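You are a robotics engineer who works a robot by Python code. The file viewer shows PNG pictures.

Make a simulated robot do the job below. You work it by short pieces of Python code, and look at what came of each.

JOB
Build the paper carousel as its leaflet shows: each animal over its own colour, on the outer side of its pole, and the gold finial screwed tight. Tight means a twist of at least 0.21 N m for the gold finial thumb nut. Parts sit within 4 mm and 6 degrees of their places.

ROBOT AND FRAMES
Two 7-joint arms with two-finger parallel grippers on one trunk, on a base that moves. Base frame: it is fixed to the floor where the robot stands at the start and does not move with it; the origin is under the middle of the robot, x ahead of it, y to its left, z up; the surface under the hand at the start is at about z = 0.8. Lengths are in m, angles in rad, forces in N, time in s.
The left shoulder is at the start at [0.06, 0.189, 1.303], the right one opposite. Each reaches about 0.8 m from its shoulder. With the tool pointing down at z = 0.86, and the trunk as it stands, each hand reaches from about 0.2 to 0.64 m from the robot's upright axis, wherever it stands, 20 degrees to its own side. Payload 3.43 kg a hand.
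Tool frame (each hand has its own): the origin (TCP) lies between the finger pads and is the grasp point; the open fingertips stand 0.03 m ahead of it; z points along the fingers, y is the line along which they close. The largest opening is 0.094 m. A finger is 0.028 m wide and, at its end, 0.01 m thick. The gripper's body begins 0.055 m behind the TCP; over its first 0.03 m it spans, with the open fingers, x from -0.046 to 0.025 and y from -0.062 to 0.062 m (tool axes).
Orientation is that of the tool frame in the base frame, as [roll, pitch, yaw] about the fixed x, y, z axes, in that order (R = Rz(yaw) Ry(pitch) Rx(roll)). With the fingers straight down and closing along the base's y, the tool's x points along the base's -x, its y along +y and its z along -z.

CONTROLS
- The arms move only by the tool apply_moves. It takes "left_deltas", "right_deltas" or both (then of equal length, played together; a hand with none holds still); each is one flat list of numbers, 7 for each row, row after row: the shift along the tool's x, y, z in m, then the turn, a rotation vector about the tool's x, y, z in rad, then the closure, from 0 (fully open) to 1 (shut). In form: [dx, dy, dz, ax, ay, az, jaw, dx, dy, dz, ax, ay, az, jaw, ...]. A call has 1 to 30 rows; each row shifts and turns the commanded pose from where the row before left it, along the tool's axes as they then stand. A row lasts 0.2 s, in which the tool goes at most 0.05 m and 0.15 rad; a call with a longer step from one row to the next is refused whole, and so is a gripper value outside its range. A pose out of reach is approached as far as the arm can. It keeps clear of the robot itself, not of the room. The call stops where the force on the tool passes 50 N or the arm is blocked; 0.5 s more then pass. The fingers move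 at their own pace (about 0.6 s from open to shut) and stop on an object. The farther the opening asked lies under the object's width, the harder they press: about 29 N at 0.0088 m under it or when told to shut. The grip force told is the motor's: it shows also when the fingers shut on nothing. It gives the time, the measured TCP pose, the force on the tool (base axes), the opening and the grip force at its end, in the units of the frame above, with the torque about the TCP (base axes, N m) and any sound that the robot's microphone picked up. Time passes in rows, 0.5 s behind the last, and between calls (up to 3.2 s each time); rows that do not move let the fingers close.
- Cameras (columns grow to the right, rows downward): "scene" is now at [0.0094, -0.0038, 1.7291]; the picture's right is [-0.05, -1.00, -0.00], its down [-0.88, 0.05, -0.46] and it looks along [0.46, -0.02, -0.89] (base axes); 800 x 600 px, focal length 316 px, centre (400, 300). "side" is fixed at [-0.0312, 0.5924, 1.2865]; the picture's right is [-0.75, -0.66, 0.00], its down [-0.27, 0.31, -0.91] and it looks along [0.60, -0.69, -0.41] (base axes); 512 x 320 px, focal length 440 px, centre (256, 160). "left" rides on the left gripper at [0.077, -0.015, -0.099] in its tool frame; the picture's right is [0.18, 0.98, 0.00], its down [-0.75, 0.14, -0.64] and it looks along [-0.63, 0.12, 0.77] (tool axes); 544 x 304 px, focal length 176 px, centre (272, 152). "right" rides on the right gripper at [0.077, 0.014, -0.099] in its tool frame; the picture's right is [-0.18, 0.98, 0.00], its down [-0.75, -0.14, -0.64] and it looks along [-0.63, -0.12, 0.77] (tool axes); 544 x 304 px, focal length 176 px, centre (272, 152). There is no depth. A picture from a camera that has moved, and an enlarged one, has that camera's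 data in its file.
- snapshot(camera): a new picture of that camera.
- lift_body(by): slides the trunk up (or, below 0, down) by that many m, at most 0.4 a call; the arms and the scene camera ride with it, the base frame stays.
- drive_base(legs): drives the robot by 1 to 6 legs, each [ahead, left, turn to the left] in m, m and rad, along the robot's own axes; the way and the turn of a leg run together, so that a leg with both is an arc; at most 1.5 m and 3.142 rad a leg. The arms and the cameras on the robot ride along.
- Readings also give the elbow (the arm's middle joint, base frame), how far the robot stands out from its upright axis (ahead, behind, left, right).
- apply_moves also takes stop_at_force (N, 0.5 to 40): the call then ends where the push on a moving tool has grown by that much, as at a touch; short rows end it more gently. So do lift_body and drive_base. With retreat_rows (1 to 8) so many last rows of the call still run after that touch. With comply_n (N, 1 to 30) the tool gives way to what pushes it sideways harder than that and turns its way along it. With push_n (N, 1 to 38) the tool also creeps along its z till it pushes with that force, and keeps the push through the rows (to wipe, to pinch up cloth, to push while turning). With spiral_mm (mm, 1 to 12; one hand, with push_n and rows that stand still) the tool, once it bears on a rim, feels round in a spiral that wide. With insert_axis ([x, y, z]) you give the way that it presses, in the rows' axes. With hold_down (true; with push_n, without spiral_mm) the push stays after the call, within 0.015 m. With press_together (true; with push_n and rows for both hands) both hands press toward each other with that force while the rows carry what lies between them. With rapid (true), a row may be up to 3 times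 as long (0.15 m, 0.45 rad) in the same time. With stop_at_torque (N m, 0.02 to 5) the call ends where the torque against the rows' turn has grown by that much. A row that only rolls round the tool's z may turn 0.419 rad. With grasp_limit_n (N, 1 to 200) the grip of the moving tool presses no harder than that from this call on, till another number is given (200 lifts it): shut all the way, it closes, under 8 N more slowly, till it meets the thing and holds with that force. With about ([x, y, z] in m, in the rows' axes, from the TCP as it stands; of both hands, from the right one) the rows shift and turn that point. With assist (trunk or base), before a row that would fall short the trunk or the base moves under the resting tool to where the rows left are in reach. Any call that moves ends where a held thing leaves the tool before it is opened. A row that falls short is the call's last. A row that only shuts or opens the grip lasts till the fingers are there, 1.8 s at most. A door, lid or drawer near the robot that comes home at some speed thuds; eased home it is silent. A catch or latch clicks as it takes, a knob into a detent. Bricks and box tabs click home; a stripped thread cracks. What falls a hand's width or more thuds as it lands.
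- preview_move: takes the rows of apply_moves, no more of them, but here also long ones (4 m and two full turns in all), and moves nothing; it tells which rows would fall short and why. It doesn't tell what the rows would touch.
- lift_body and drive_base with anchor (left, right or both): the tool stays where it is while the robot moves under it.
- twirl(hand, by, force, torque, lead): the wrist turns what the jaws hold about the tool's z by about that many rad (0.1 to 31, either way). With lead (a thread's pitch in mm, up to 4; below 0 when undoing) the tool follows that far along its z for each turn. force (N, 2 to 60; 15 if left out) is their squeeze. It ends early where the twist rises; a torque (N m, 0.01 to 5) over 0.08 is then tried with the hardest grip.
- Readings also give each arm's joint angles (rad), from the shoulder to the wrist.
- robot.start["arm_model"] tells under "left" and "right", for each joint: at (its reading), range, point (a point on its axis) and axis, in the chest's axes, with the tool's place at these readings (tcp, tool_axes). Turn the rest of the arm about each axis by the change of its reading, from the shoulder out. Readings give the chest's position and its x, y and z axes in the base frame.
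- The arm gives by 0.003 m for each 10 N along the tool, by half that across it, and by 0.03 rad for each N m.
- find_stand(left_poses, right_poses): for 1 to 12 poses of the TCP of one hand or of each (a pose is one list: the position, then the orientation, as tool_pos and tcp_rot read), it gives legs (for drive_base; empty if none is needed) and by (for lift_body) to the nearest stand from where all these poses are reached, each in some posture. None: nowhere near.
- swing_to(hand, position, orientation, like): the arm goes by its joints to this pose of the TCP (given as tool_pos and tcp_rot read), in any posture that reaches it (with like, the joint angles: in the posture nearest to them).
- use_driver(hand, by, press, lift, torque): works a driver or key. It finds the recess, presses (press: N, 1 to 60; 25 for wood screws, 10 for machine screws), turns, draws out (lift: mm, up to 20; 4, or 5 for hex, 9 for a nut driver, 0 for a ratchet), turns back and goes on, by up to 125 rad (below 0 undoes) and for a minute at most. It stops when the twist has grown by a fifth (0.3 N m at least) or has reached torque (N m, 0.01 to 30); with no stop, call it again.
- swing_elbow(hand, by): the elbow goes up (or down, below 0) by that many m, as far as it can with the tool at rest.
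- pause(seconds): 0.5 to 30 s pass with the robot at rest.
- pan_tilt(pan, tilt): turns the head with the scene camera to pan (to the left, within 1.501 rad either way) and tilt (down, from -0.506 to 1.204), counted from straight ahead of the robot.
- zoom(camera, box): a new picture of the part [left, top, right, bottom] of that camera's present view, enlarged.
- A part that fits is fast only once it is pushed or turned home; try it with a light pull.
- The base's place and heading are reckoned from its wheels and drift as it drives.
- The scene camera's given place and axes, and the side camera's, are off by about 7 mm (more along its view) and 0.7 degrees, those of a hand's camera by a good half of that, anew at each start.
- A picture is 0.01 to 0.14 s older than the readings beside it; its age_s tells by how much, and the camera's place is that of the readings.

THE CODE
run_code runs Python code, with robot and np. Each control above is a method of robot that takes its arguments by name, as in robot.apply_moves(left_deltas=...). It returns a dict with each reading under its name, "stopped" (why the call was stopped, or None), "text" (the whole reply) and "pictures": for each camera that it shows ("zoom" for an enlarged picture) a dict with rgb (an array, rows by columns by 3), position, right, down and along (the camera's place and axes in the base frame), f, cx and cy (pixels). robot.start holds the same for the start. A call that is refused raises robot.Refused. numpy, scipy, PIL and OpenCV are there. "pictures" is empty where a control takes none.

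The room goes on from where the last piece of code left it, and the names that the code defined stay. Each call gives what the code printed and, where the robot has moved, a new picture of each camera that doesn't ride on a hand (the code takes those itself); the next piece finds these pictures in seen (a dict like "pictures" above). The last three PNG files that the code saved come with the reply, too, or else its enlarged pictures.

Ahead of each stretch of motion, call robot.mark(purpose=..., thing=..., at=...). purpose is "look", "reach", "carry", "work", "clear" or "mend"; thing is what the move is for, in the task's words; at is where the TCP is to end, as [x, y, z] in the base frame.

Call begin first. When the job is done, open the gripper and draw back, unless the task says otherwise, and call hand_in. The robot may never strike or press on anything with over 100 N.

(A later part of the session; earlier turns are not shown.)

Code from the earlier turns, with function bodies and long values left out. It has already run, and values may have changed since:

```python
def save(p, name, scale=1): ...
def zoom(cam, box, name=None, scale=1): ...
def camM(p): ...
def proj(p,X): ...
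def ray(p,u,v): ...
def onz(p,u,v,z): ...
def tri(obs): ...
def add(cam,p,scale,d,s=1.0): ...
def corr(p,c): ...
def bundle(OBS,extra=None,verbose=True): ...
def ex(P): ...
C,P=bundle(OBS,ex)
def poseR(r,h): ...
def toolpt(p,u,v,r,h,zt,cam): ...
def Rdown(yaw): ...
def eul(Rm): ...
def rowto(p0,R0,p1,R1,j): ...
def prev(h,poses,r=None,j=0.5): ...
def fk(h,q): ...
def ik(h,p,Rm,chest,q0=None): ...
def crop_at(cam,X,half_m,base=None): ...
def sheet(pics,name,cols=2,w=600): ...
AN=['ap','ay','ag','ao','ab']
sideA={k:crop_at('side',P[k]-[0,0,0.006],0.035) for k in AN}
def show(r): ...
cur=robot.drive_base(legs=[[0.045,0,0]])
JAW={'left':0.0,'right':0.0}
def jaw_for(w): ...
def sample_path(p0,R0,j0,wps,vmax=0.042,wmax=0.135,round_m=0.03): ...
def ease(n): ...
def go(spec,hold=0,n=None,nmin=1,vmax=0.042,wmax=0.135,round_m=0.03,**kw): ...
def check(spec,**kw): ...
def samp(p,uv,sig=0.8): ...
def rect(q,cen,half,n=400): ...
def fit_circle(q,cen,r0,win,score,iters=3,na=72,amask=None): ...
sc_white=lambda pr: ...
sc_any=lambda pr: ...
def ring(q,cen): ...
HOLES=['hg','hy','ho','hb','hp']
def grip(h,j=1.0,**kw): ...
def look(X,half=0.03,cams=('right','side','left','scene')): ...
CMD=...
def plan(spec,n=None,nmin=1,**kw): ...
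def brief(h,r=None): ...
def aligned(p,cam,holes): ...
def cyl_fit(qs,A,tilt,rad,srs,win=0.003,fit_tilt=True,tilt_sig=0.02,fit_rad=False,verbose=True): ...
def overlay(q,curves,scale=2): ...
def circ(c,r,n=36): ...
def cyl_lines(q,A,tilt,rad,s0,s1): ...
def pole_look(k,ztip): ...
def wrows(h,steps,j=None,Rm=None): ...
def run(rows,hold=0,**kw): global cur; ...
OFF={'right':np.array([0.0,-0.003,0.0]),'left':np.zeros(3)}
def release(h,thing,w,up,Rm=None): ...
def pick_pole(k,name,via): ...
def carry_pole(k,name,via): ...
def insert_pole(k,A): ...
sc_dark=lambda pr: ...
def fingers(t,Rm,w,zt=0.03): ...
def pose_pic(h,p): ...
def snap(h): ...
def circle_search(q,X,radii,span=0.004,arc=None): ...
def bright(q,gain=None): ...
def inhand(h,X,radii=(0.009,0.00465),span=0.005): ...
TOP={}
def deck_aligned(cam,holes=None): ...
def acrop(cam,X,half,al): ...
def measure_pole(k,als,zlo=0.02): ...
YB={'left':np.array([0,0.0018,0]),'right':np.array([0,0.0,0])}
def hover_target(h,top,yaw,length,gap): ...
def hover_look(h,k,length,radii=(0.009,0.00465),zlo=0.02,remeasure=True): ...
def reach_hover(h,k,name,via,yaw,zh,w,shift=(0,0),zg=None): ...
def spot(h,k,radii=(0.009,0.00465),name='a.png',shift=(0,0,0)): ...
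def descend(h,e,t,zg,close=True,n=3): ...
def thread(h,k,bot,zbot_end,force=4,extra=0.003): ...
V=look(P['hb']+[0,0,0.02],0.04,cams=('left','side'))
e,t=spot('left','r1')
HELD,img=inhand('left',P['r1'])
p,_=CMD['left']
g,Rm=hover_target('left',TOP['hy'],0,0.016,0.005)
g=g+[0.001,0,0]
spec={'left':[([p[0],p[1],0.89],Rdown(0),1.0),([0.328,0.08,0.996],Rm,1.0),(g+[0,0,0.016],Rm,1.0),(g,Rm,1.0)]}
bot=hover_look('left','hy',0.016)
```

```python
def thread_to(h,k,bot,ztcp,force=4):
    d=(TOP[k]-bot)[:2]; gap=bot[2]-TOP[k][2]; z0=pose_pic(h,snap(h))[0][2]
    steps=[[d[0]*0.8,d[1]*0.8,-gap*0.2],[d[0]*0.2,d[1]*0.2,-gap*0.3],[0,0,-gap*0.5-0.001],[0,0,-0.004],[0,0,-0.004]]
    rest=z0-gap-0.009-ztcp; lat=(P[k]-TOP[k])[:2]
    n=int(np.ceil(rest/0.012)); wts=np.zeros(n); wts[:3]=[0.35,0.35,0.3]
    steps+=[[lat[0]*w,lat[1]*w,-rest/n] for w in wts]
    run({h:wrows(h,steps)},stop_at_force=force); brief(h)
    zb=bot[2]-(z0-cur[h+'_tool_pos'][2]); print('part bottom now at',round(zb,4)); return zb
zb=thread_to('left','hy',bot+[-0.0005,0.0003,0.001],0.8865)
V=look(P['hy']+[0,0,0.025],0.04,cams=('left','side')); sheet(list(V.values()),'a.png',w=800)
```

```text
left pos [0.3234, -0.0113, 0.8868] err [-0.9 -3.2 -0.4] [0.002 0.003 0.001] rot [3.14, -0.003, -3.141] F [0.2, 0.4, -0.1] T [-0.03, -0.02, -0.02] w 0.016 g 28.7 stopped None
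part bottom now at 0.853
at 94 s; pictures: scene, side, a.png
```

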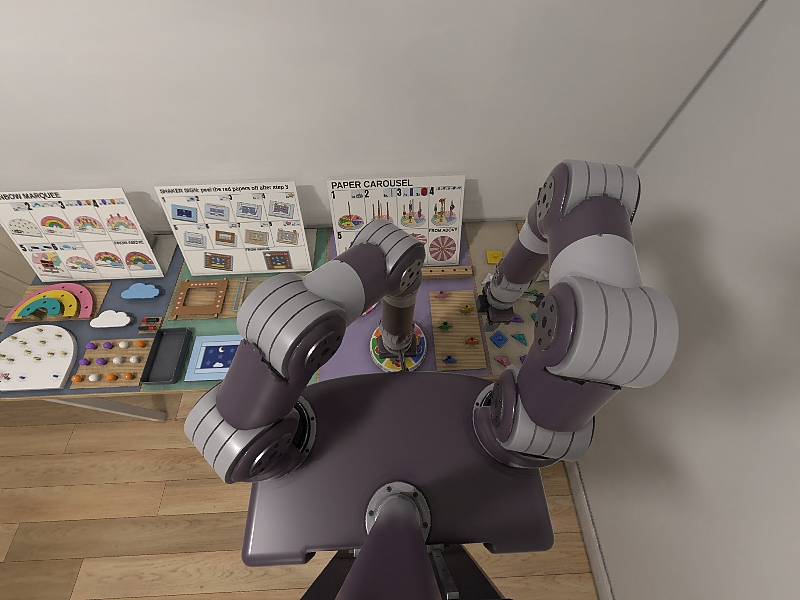

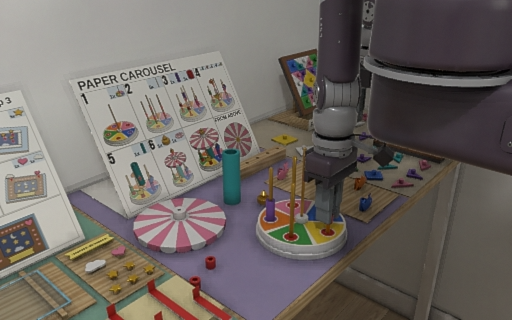

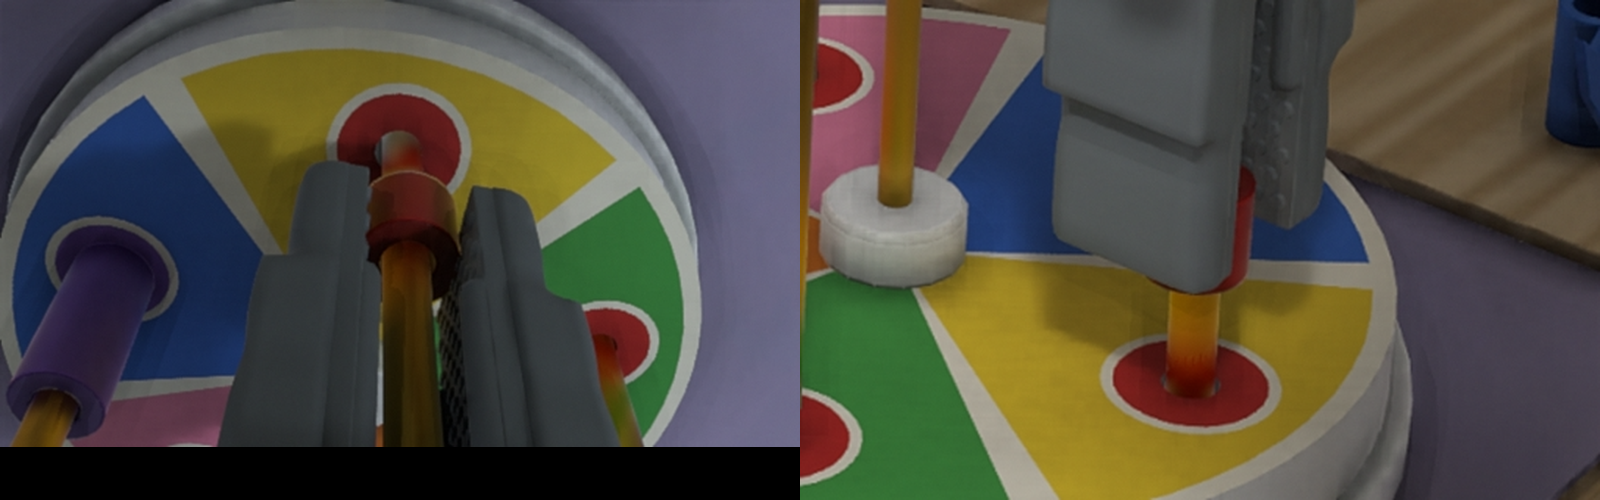

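```python
release('left','first red spacer',0.034,[0,0,0.099])
reach_hover('left','r2','second red spacer',[[0.33,0.06,0.998],[0.41,0.16,0.97]],0,0.868,0.040,zg=0.8375)
e,t=spot('left','r2')
save(crop_at('side',np.array([0.383,-0.01,0.88]),0.09),'b.png',2)
```

```text
left pos [0.3246, -0.0103, 0.9845] err [ 0.3 -2.2 -1.7] [-0.002 -0.002  0.001] rot [-3.14, 0.002, -3.141] F [0.9, -0.3, -0.5] T [0.04, 0.0, 0.02] w 0.0338 g 0.0 stopped None
left pos [0.4378, 0.1776, 0.8659] err [-1.5  0.2 -2.1] [-0.002 -0.     0.001] rot [-3.14, 0.0, -3.141] F [0.4, 0.4, -0.5] T [0.01, -0.01, 0.02] w 0.0398 g 0.1 stopped None
seen [0.4379 0.1764 0.8184] 1.41 tcp [0.4375 0.1761 0.8676] to go mm [ 0.4 -1.4]
at 98 s; pictures: scene, side, a.png, b.png
```

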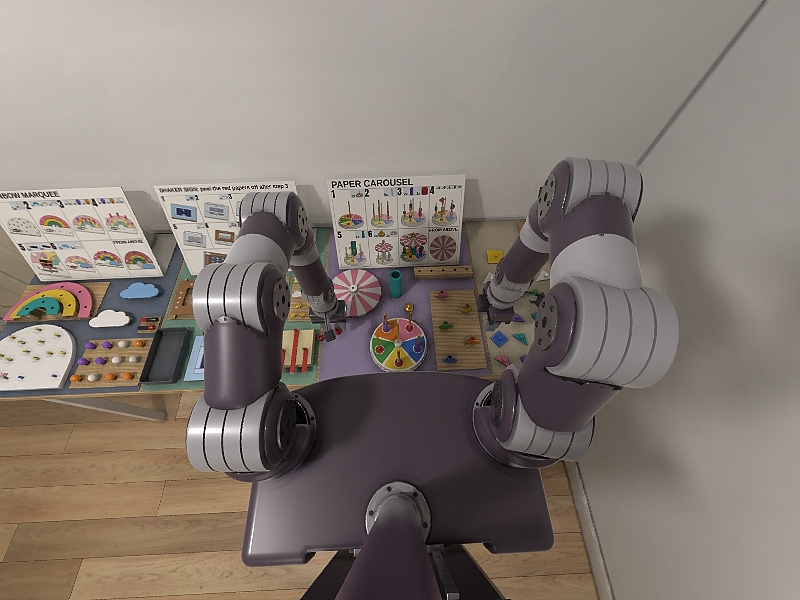

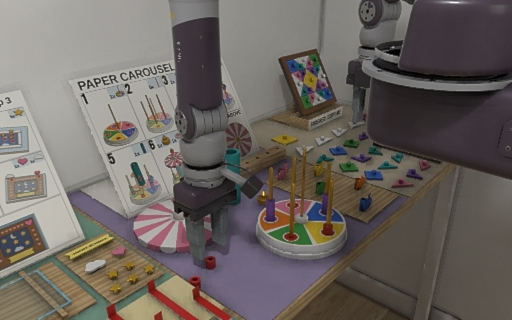

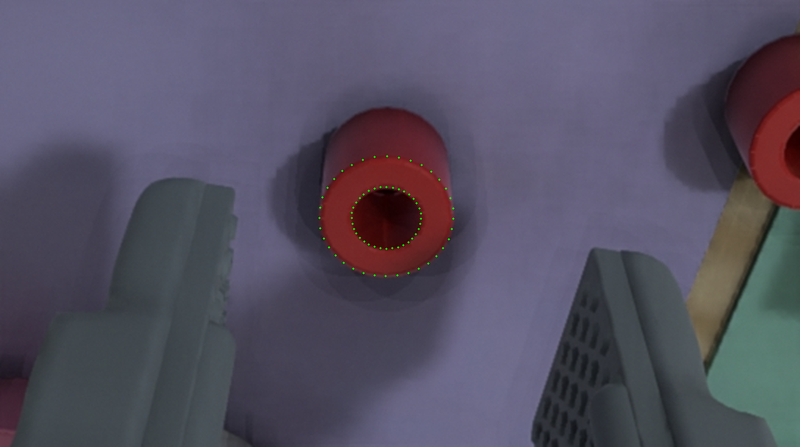

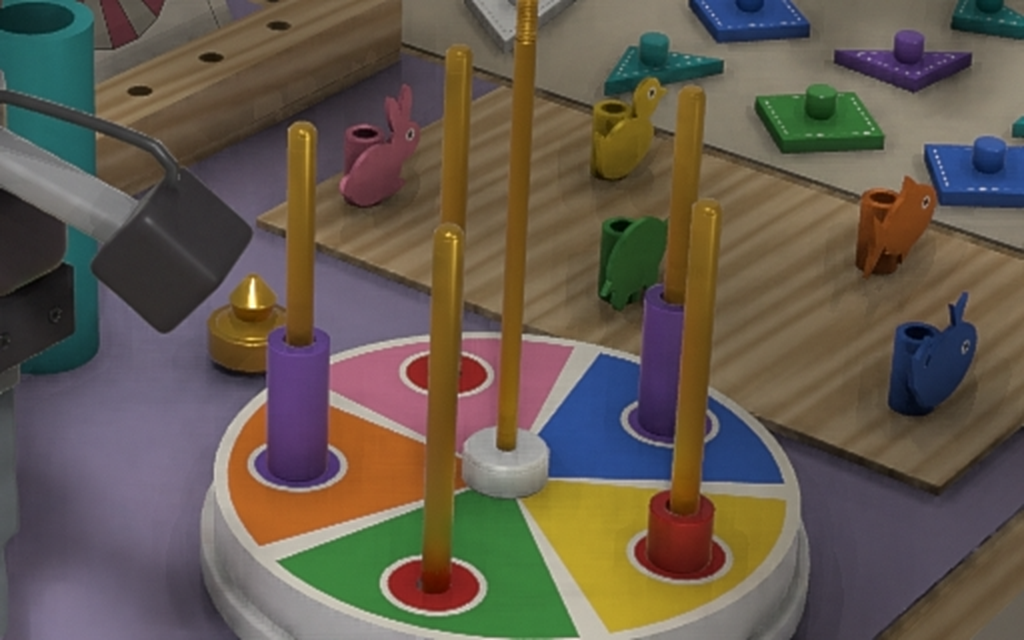

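```python
descend('left',e,t,0.8372)
assert 0.013<cur['left_gripper_width']<0.019
HELD,img=inhand('left',P['r2'])
als={c:deck_aligned(c) for c in ('side','scene')}
ims=measure_pole('hp',als,zlo=0.065); sheet(ims+[img],'b.png',cols=3,w=600)
assert np.linalg.norm((TOP['hp']-P['hp'])[:2])<0.002
p,_=CMD['left']; g,Rm=hover_target('left',TOP['hp'],0,0.016,0.005); g=g+[0.0005,0.0,0]
spec={'left':[([p[0],p[1],0.89],Rdown(0),1.0),([0.445,0.10,0.998],Rm,1.0),([0.445,0.0,0.998],Rm,1.0),(g+[0,0,0.016],Rm,1.0),(g,Rm,1.0)]}
check(spec,round_m=0.02,vmax=0.034)
robot.mark(purpose='carry',thing='second red spacer',at=[float(g[0]),float(g[1]),0.887])
go(spec,round_m=0.02,vmax=0.034)
bot=hover_look('left','hp',0.016)
```

```text
left pos [0.438, 0.1743, 0.8374] err [-1.6 -1.7 -0.2] [-0.003  0.002 -0.002] rot [-3.139, -0.002, 3.14] F [0.13, 0.18, -0.21] T [0.02, 0.03, 0.0] w 0.0162 g 29.4 stopped None
top centre [0.4369 0.1752 0.8184] score 1.135 in tool [ 0.7  1.5 17.8]
side align [ 0.57 -0.18  0.  ] 5 spread [0.25 0.33]
scene align [0.3  0.16 0.  ] 5 spread [0.26 0.34]
  inliers [60, 80] resid [0.0, 0.0] rad 3.92
hp foot [-0.4 -0.6] top [ 0.7 -0.8]
12 rows: every row is in reach
left pos [0.4317, -0.0488, 0.9758] err [-2.4 -1.2 -0.4] [-0.001  0.002 -0.004] rot [-3.141, -0.002, 3.138] F [-0.7, -0.6, 0.2] T [-0.02, -0.02, 0.01] w 0.0162 g 29.5 stopped None
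left align [1.54 0.27 0.  ] 4 spread [0.18 0.34]
side align [ 0.57 -0.18  0.  ] 5 spread [0.26 0.33]
scene align [0.13 0.15 0.  ] 5 spread [0.32 0.35]
in-hand change mm [ 0.  -0.1] 1.152
bottom [ 0.4314 -0.0472  0.9431] minus pole top mm [-0.48 -0.3   5.71] up [ 0.003  -0.0015  1.    ]
at 103 s; pictures: scene, side, b.png, a.png
```

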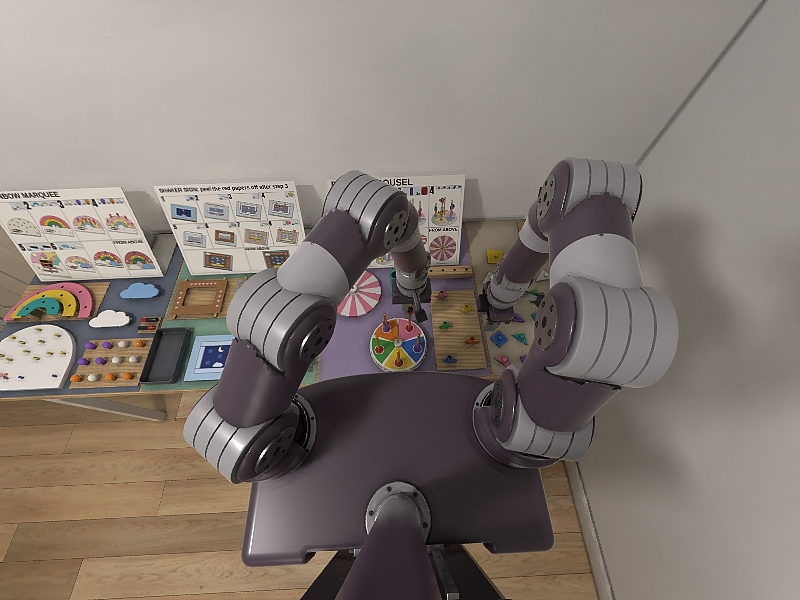

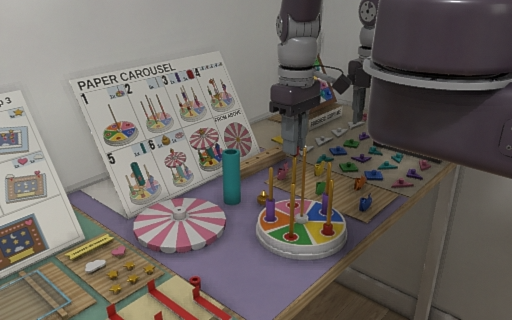

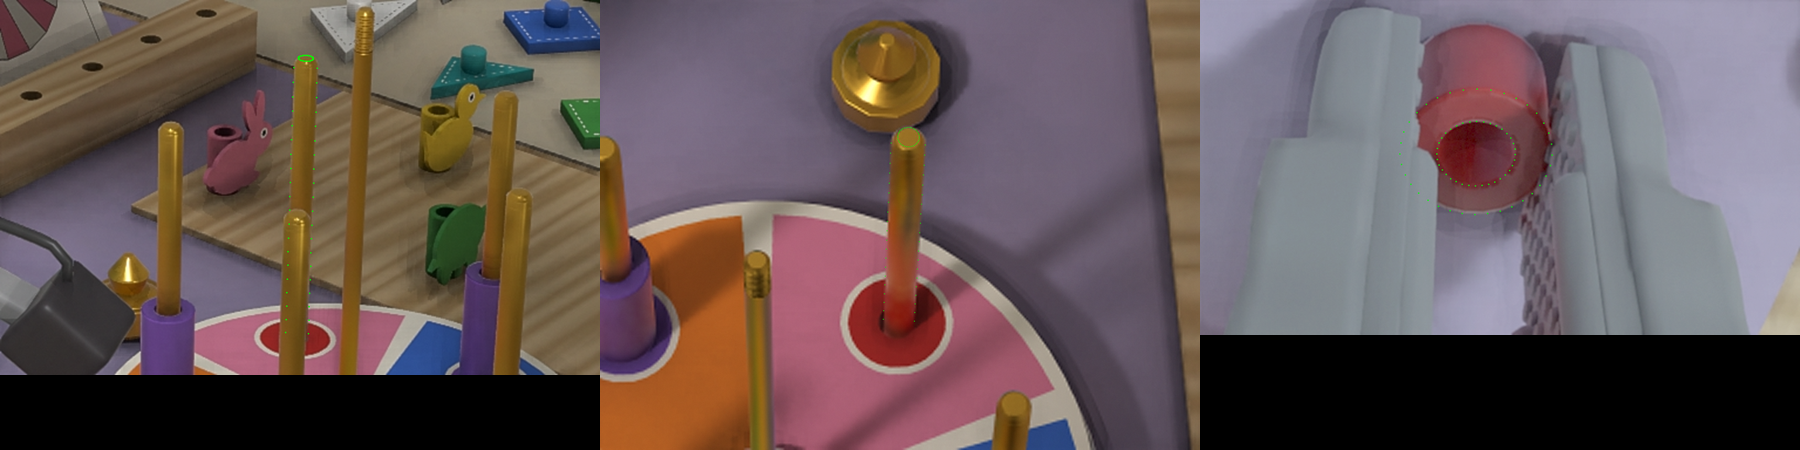

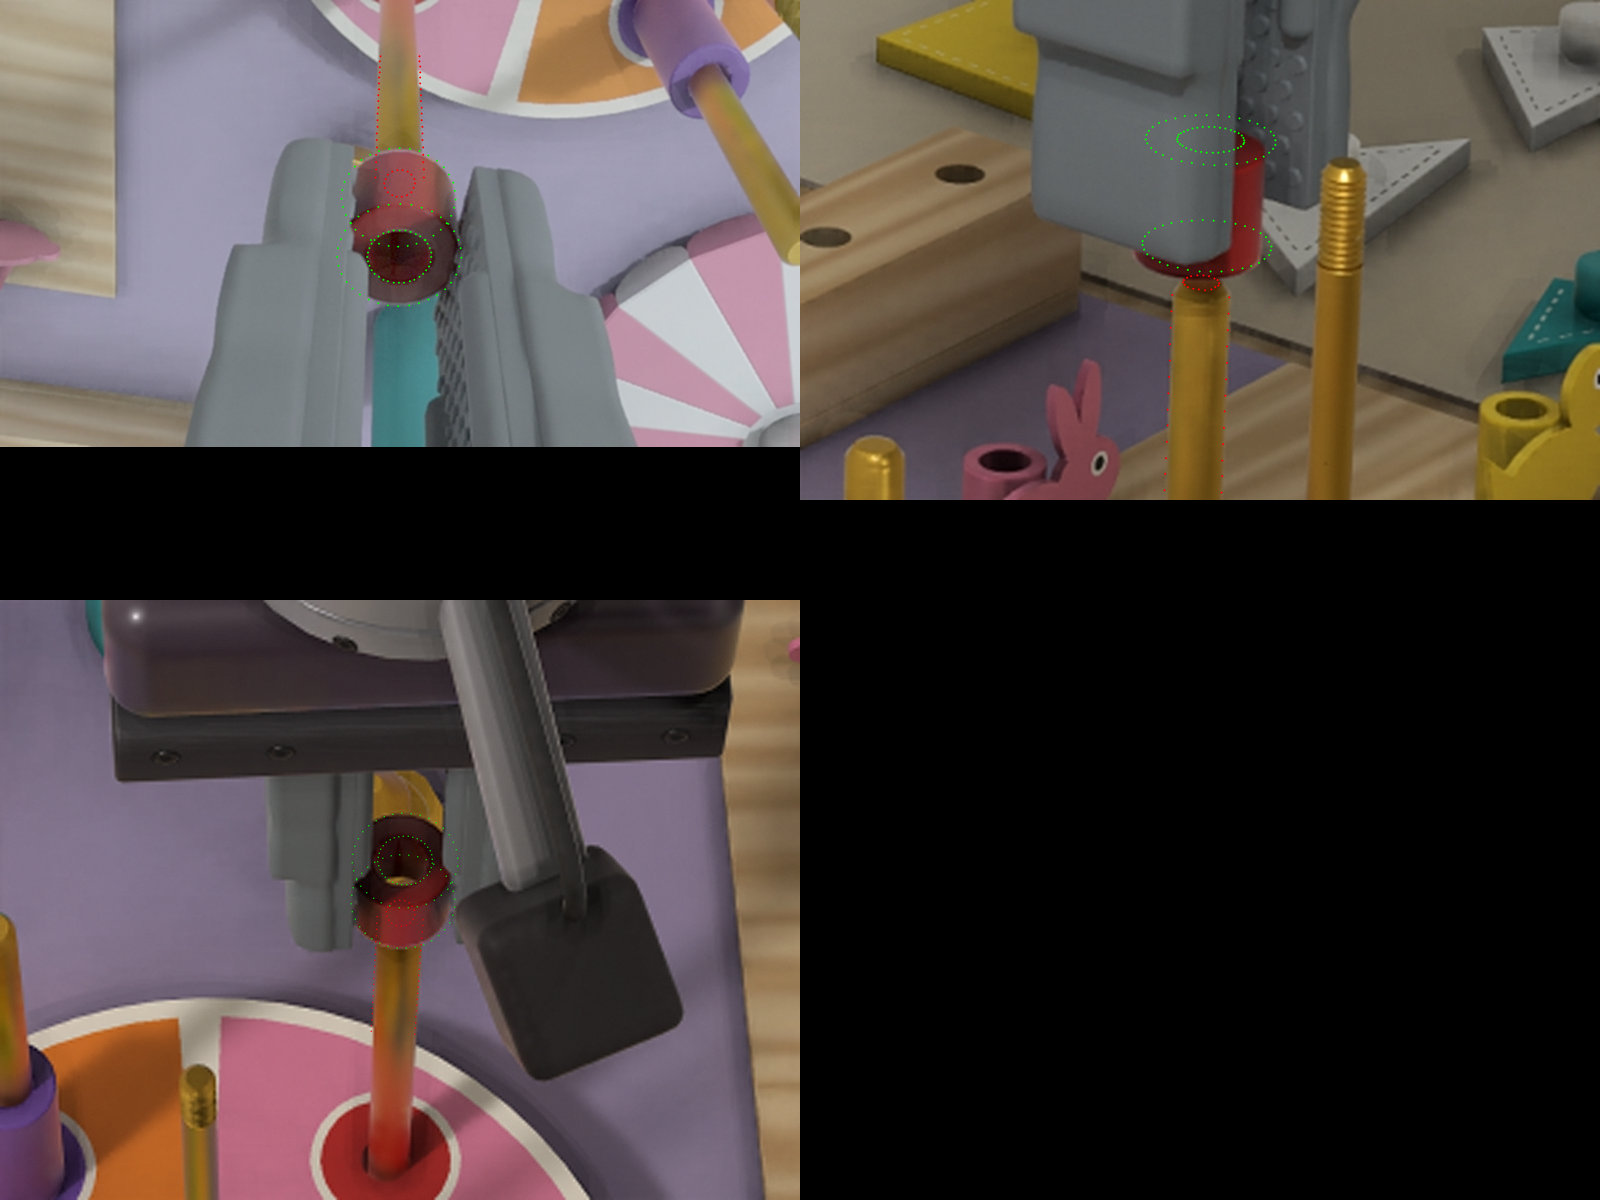

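```python
zb=thread_to('left','hp',bot+[0.0008,0.0003,-0.001],0.8870)
assert cur['stopped'] is None
release('left','second red spacer',0.034,[0,0,0.099])
reach_hover('left','r3','third red spacer',[[0.445,0.02,1.0,0.35],[0.43,0.18,0.97,1.35]],np.pi/2,0.872,0.040,shift=(0,-0.003),zg=0.8375)
e,t=spot('left','r3',shift=(0,-0.003,0))
save(crop_at('side',np.array([0.41,0.22,0.84]),0.06),'b.png',2)
```

```text
left pos [0.4319, -0.0482, 0.886] err [-1.2 -1.4 -0.3] [-0.001  0.002 -0.004] rot [-3.141, -0.002, 3.138] F [0.4, 0.1, -0.2] T [0.02, -0.02, 0.0] w 0.0161 g 29.5 stopped None
part bottom now at 0.8512
left pos [0.4304, -0.0509, 0.9857] err [-2.7 -4.1  0.4] [-0.003  0.001 -0.004] rot [-3.139, -0.001, 3.138] F [-0.7, 0.3, 0.4] T [0.0, 0.02, -0.01] w 0.0343 g 0.1 stopped None
left pos [0.4169, 0.2247, 0.8734] err [-1.8 -2.8  1.4] [-0.002  0.004 -0.005] rot [3.138, -0.002, -1.576] F [1.2, -0.4, -0.3] T [-0.01, 0.02, -0.02] w 0.0394 g 0.1 stopped None
seen [0.4157 0.2281 0.8189] 1.49 tcp [0.4176 0.2245 0.8712] to go mm [-0.1  0.6]
at 112 s; pictures: scene, side, a.png, b.png
```

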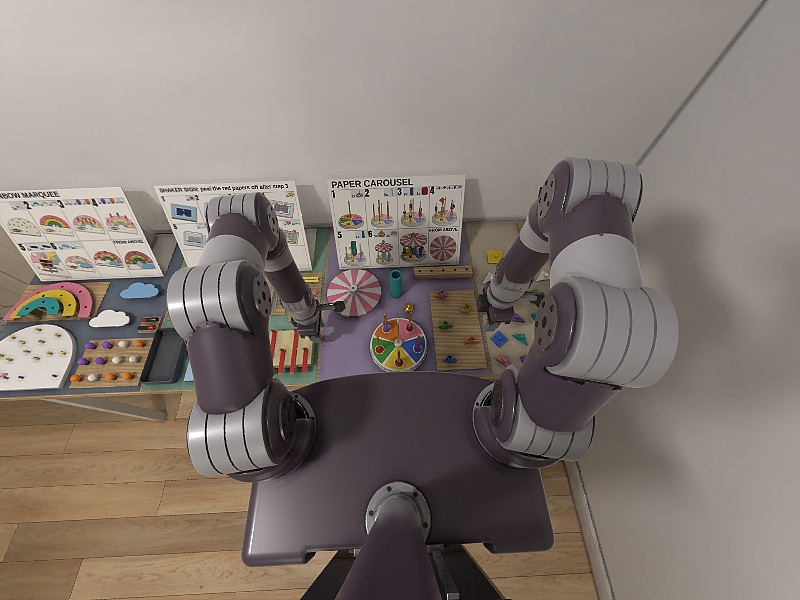

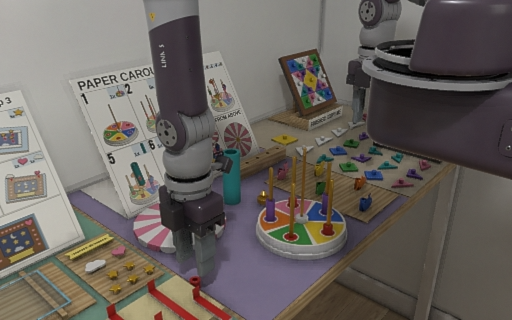

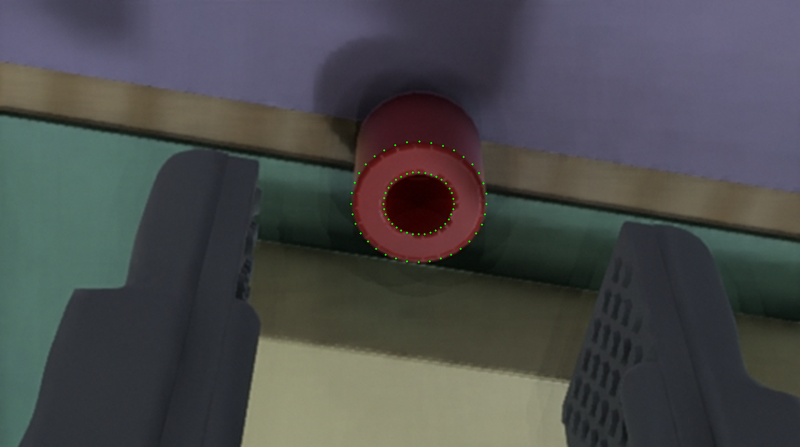

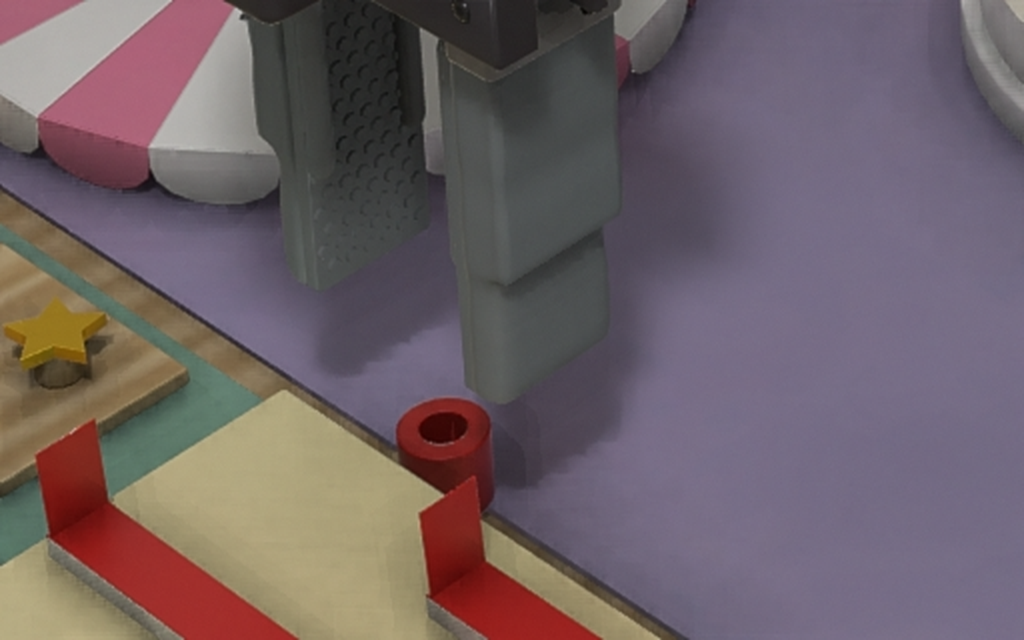

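```python
P['r3'][2]=0.8184
descend('left',e-[0,0.0006],t,0.8372,n=4)
assert 0.013<cur['left_gripper_width']<0.019
HELD,img=inhand('left',P['r3']+[0,-0.002,0])
als={c:deck_aligned(c) for c in ('side','scene')}
ims=measure_pole('hg',als); sheet(ims+[img],'b.png',cols=3,w=600)
assert np.linalg.norm((TOP['hg']-P['hg'])[:2])<0.002
p,_=CMD['left']; g,Rm=hover_target('left',TOP['hg'],np.radians(75),0.016,0.005); g=g+[0.0005,-0.0005,0]
spec={'left':[([p[0],p[1]-0.003,0.89],CMD['left'][1],1.0),([0.38,0.11,0.998],Rm,1.0),(g+[0,0,0.016],Rm,1.0),(g,Rm,1.0)]}
check(spec,round_m=0.02,vmax=0.034)
robot.mark(purpose='carry',thing='third red spacer',at=[float(g[0]),float(g[1]),0.887])
go(spec,round_m=0.02,vmax=0.034)
bot=hover_look('left','hg',0.016)
```

```text
left pos [0.4176, 0.2252, 0.8376] err [-1.  -2.4 -0.4] [-0.002  0.004 -0.005] rot [3.138, -0.002, -1.576] F [-0.11, 0.11, 0.06] T [0.01, -0.04, -0.03] w 0.0163 g 29.0 stopped None
top centre [0.417  0.2298 0.8184] score 1.233 in tool [-3.7  1.7 19. ]
side align [ 0.57 -0.17  0.  ] 5 spread [0.25 0.32]
scene align [0.18 0.13 0.  ] 5 spread [0.24 0.34]
  inliers [55, 78] resid [0.01, -0.0] rad 3.94
hg foot [-0.6 -0.3] top [-0.3 -0.4]
10 rows: every row is in reach
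left pos [0.3651, 0.0405, 0.9771] err [-0.6 -1.4 -0.3] [-0.002  0.004  0.004] rot [3.138, -0.003, -1.829] F [-0.1, 0.3, 0.3] T [0.0, 0.02, -0.02] w 0.0163 g 28.5 stopped None
left align [3.57 1.52 0.  ] 3 spread [0.47 0.39]
side align [ 0.57 -0.18  0.  ] 5 spread [0.25 0.32]
scene align [0.23 0.27 0.  ] 5 spread [0.28 0.36]
in-hand change mm [0.05 0.  ] 1.177
bottom [0.3674 0.046  0.9416] minus pole top mm [ 2.06 -0.9   4.18] up [-0.0014  0.0015  1.    ]
at 116 s; pictures: scene, side, b.png, a.png
```

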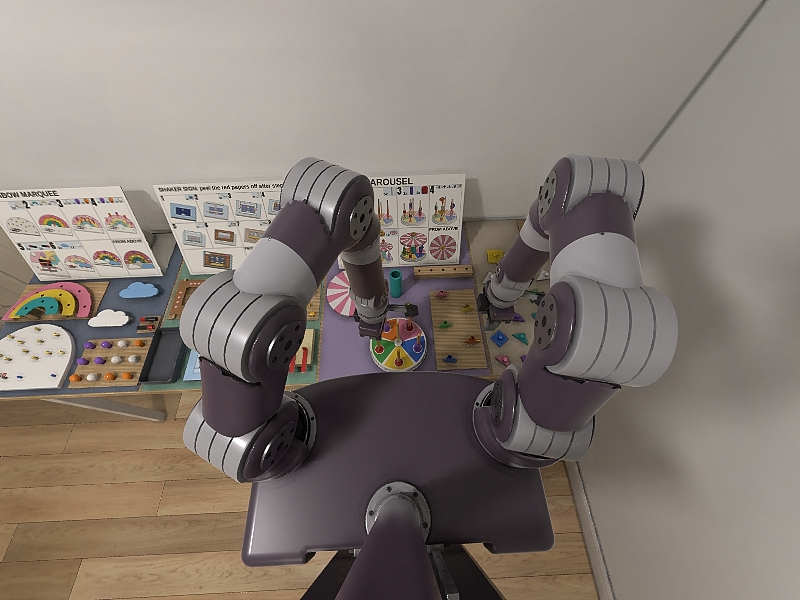

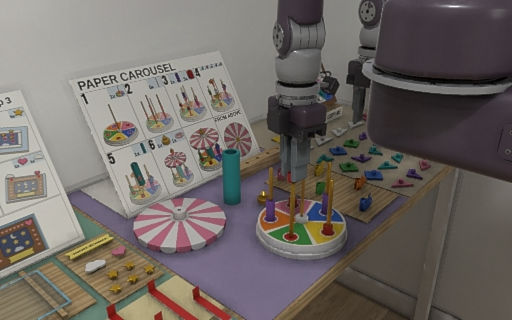

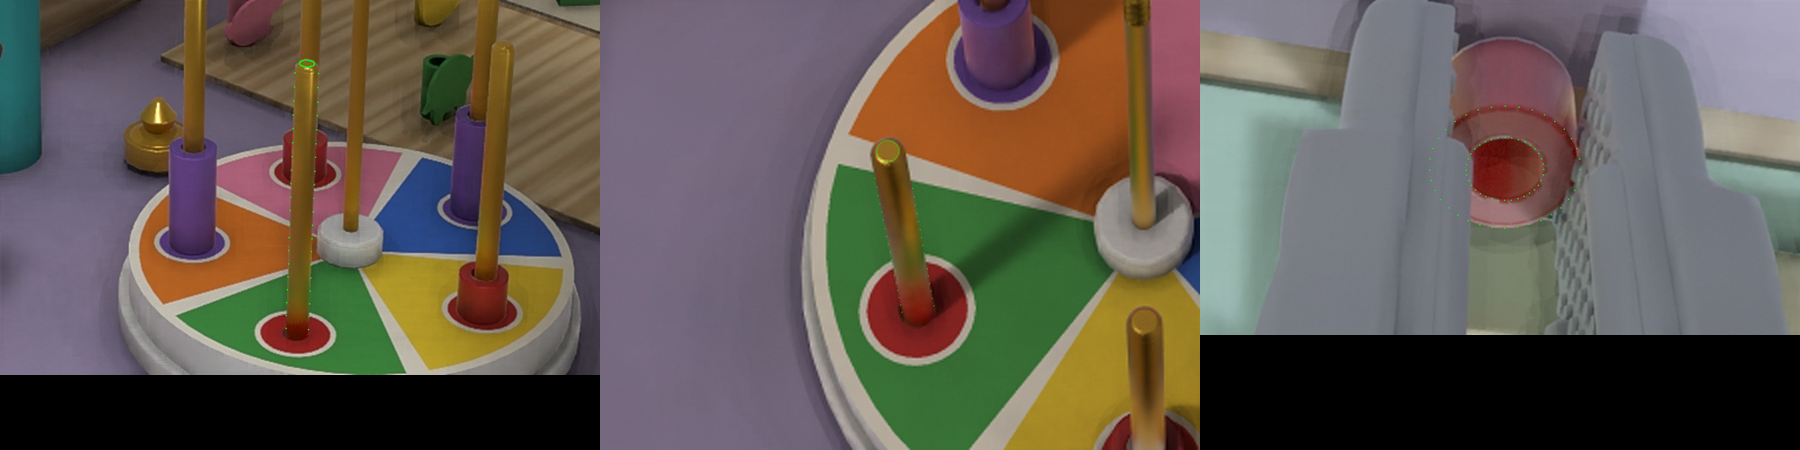

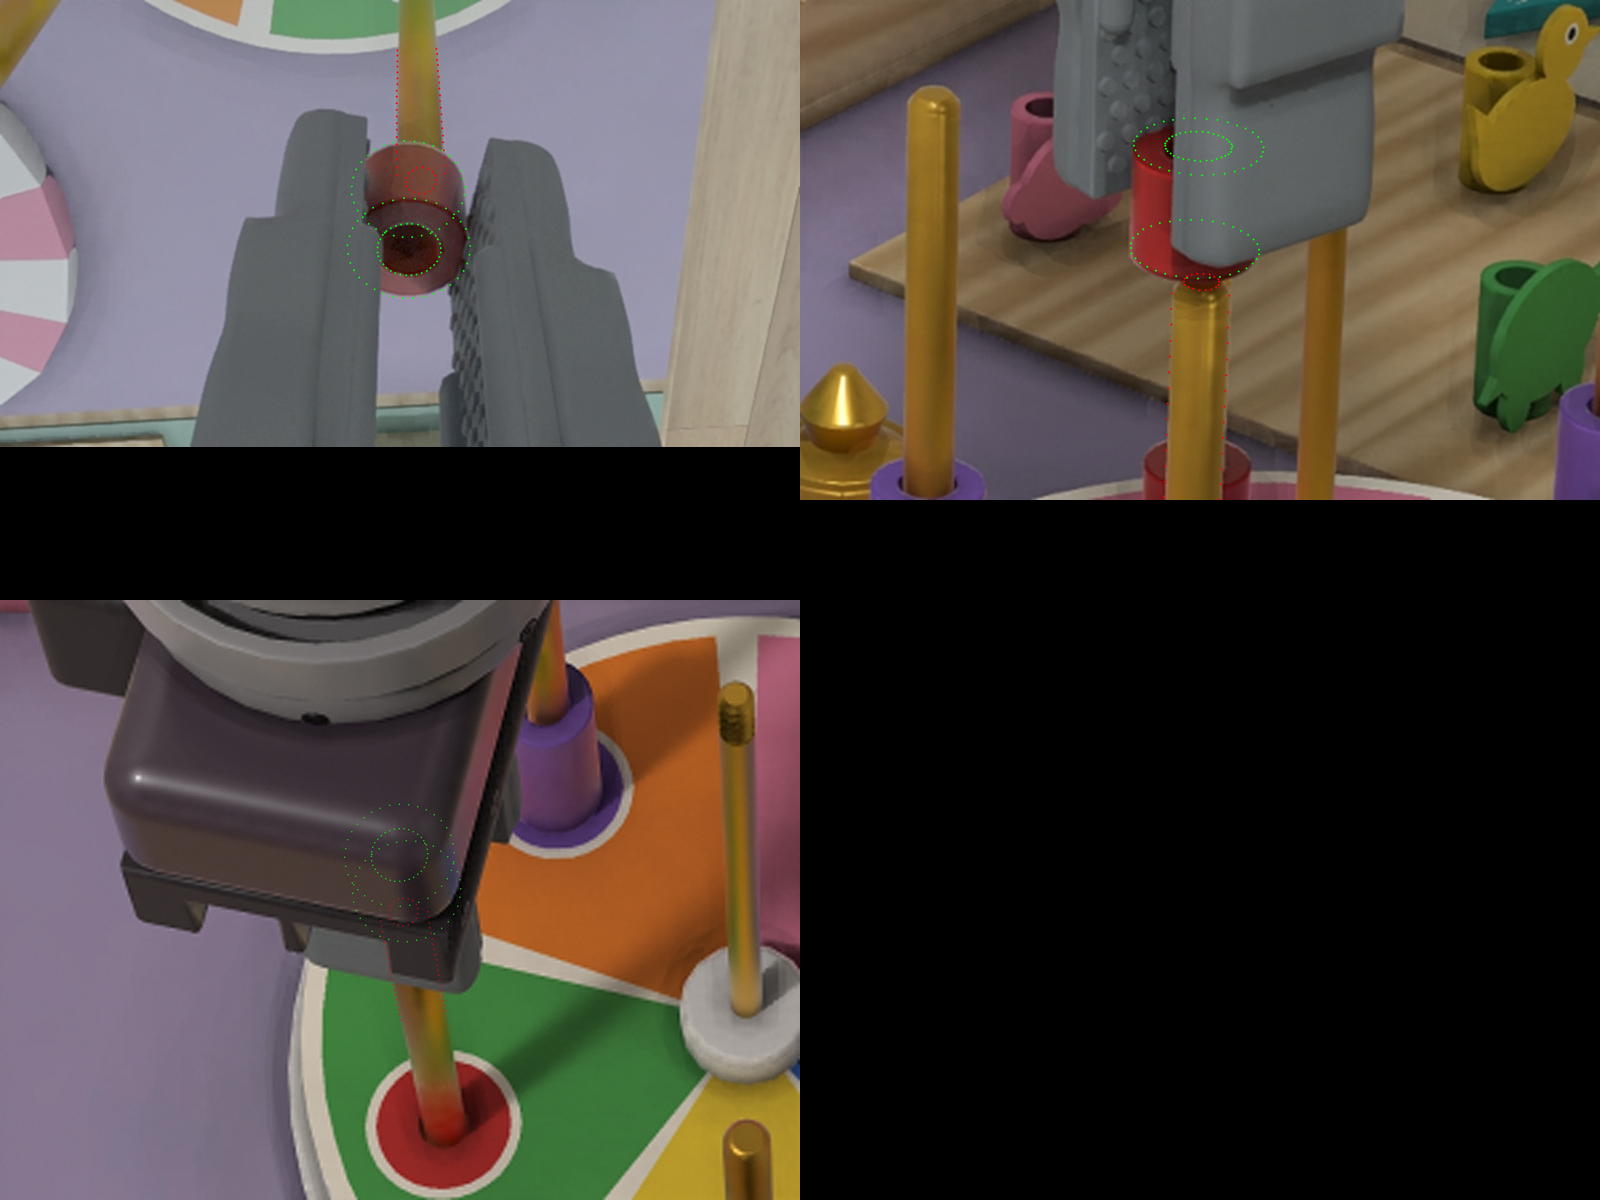

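```python
zb=thread_to('left','hg',bot,0.8865)
assert cur['stopped'] is None
h='left'; p,R0=CMD[h]; j=jaw_for(0.034); JAW[h]=j
robot.mark(purpose='clear',thing='third red spacer',at=[0.51,0.235,1.03])
rows=plan({h:[(p+[0,0,0.115],R0,j),([0.40,0.11,1.02],Rdown(1.0),jaw_for(0.045)),([0.51,0.235,1.03],Rdown(0),jaw_for(0.066))]},round_m=0.02,vmax=0.038)
run({h:[[0]*6+[j]]+rows[h]}); brief(h)
save(crop_at('side',np.array([0.383,-0.01,0.88]),0.09),'b.png',2)
sceneA={k:crop_at('scene',P[k]-[0.004,0,0.006],0.028) for k in AN}
rightA2={k:crop_at('right',P[k]-[0.004,0,0.006],0.03) for k in AN}
sheet(list(sceneA.values())+[rightA2['ao']],'a.png',cols=3,w=600)
```

```text
left pos [0.3633, 0.0399, 0.8858] err [-0.7 -3.3 -1.5] [-0.     0.006  0.004] rot [3.136, -0.002, -1.829] F [0.0, -0.1, -0.4] T [0.01, 0.02, 0.01] w 0.0163 g 29.1 stopped None
part bottom now at 0.8508
left pos [0.5088, 0.2333, 1.029] err [-1.2 -1.7 -1. ] [-0.003  0.004  0.003] rot [-3.139, -0.004, -3.139] F [-0.2, -0.7, -0.6] T [-0.03, 0.01, 0.01] w 0.0662 g 0.0 stopped None
at 125 s; pictures: scene, side, b.png, a.png
```

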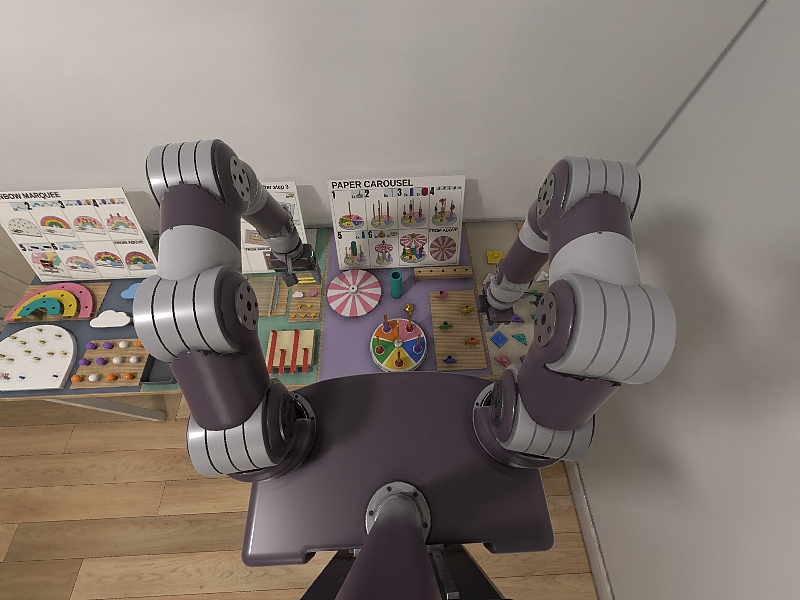

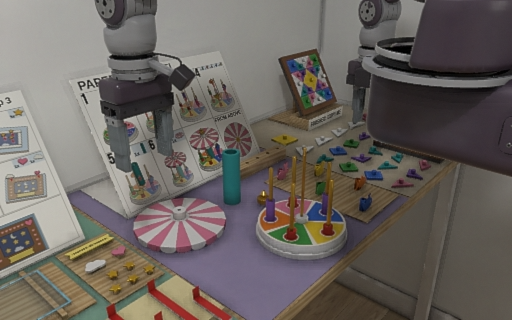

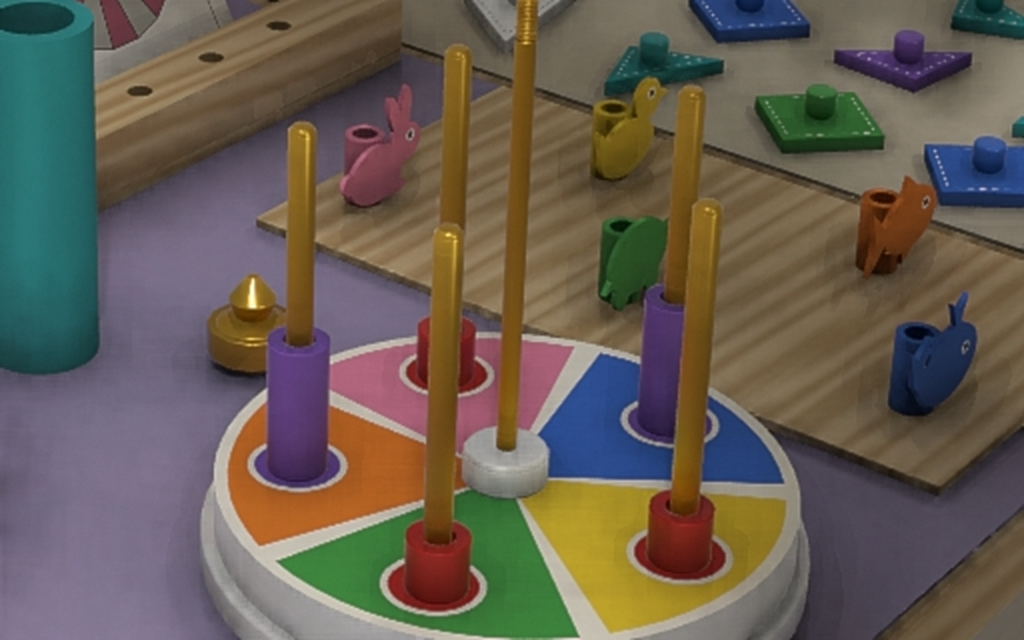

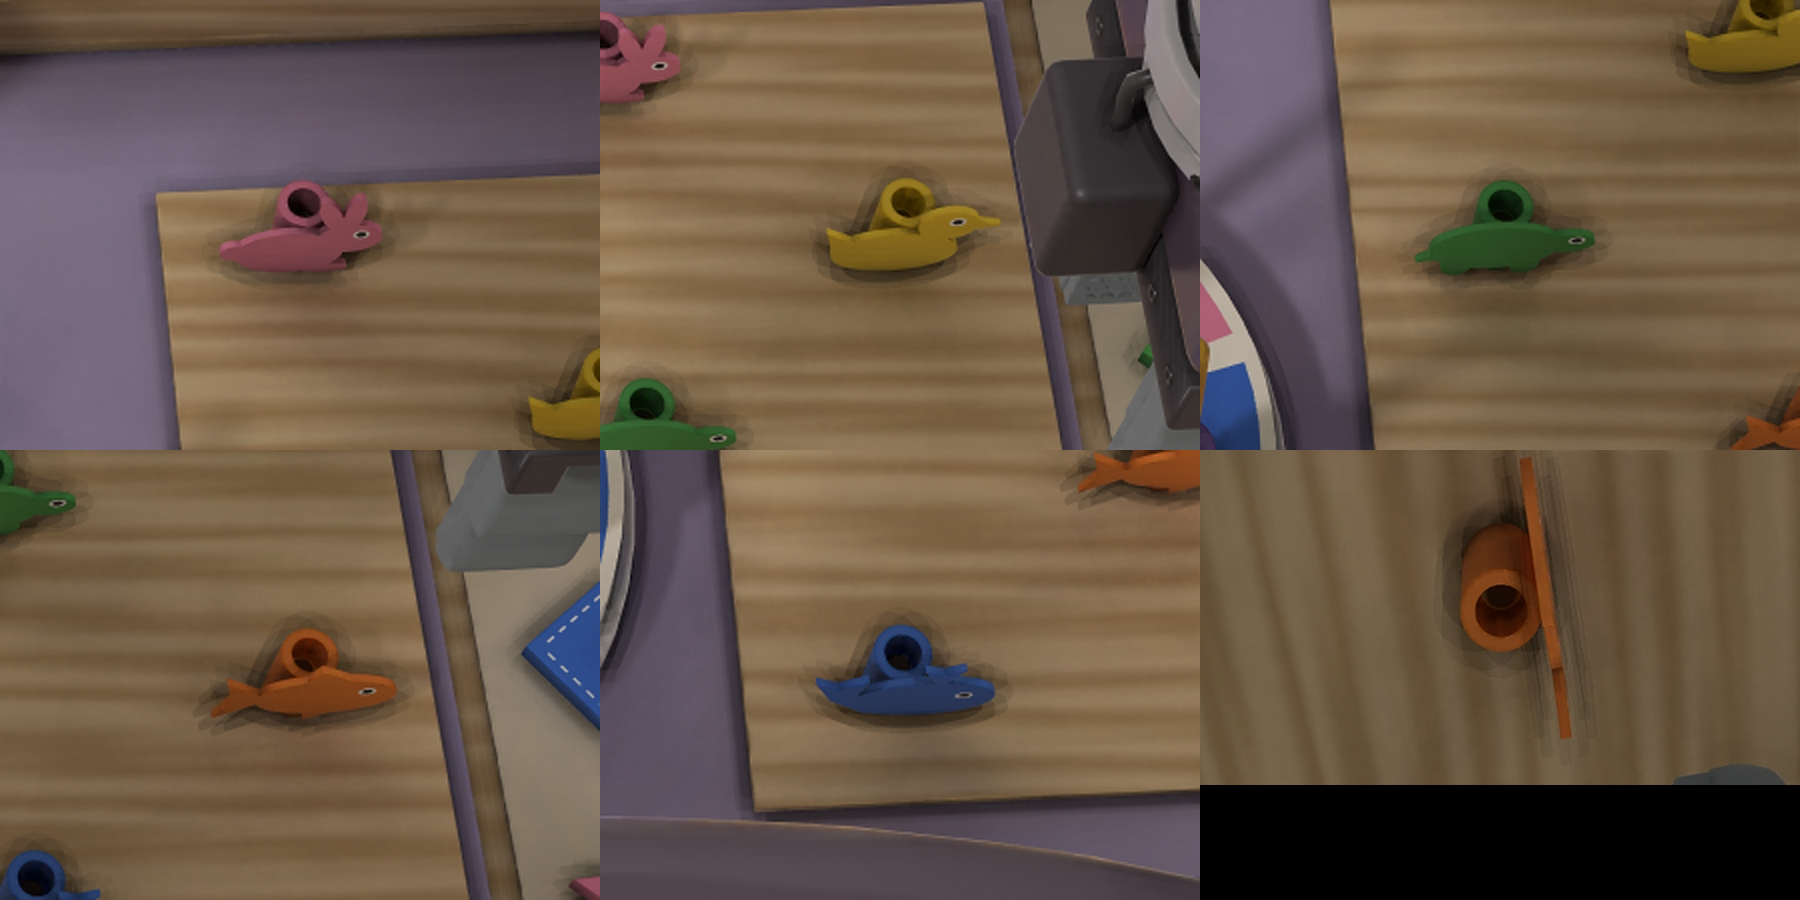

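```python
CEN=np.mean([P[k] for k in HOLES],0)
RAD={k:np.arctan2(*(P[k]-CEN)[1::-1]) for k in HOLES}; print(CEN,{k:round(np.degrees(v),1) for k,v in RAD.items()})
q=corr(rightA2['ao'],C['right']); sc=544/600
print('outer',fit_circle(q,onz(q,300*sc,160*sc,0.8319),0.007,0.001,sc_any)); print('inner',fit_circle(q,onz(q,300*sc,160*sc,0.8319),0.0047,0.001,sc_any))
print('plate ends',onz(q,326*sc,9*sc,0.825),onz(q,365*sc,287*sc,0.825))
ims=[]
for k in ('ao','ab'):
    q=corr(sideA[k],C['side']); ims.append(overlay(q,[(circ(P[k],0.007),(0,255,0)),(circ(P[k]-[0,0,0.026],0.007),(0,255,0))]))
YB['right']=np.array([0,0.0015,0]); OFF['right']=np.array([0.0005,-0.002,0])
AR=(0.007,0.00465)
reach_hover('right','ao','orange fish',[],np.pi/2,0.885,0.040,shift=(-0.001,0),zg=0.846)
e,t=spot('right','ao',AR,shift=(-0.001,0,0))
sheet(ims,'b.png',w=800)
```

```text
[ 0.38318178 -0.01011976  0.82874619] {'hg': np.float64(107.0), 'hy': np.float64(179.2), 'ho': np.float64(35.0), 'hb': np.float64(-109.0), 'hp': np.float64(-36.8)}
outer (array([ 0.38242217, -0.23603531,  0.8319    ]), np.float64(0.007110924834500373), np.float64(0.7083333333333334))
inner (array([ 0.38240938, -0.23603493,  0.8319    ]), np.float64(0.004552174746741234), np.float64(0.8194444444444444))
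plate ends [ 0.37430568 -0.25794244  0.825     ] [ 0.3749795  -0.20811662  0.825     ]
right pos [0.3854, -0.2354, 0.8847] err [-1.3 -0.5 -0.3] [0.002 0.002 0.003] rot [3.14, 0.002, -1.568] F [-0.6, -0.9, 0.2] T [-0.03, 0.01, -0.03] w 0.04 g 0.0 stopped None
seen [ 0.3827 -0.2355  0.8318] 1.37 tcp [ 0.3849 -0.2344  0.885 ] to go mm [-1.8 -1.1]
at 127 s; pictures: scene, side, a.png, b.png
```

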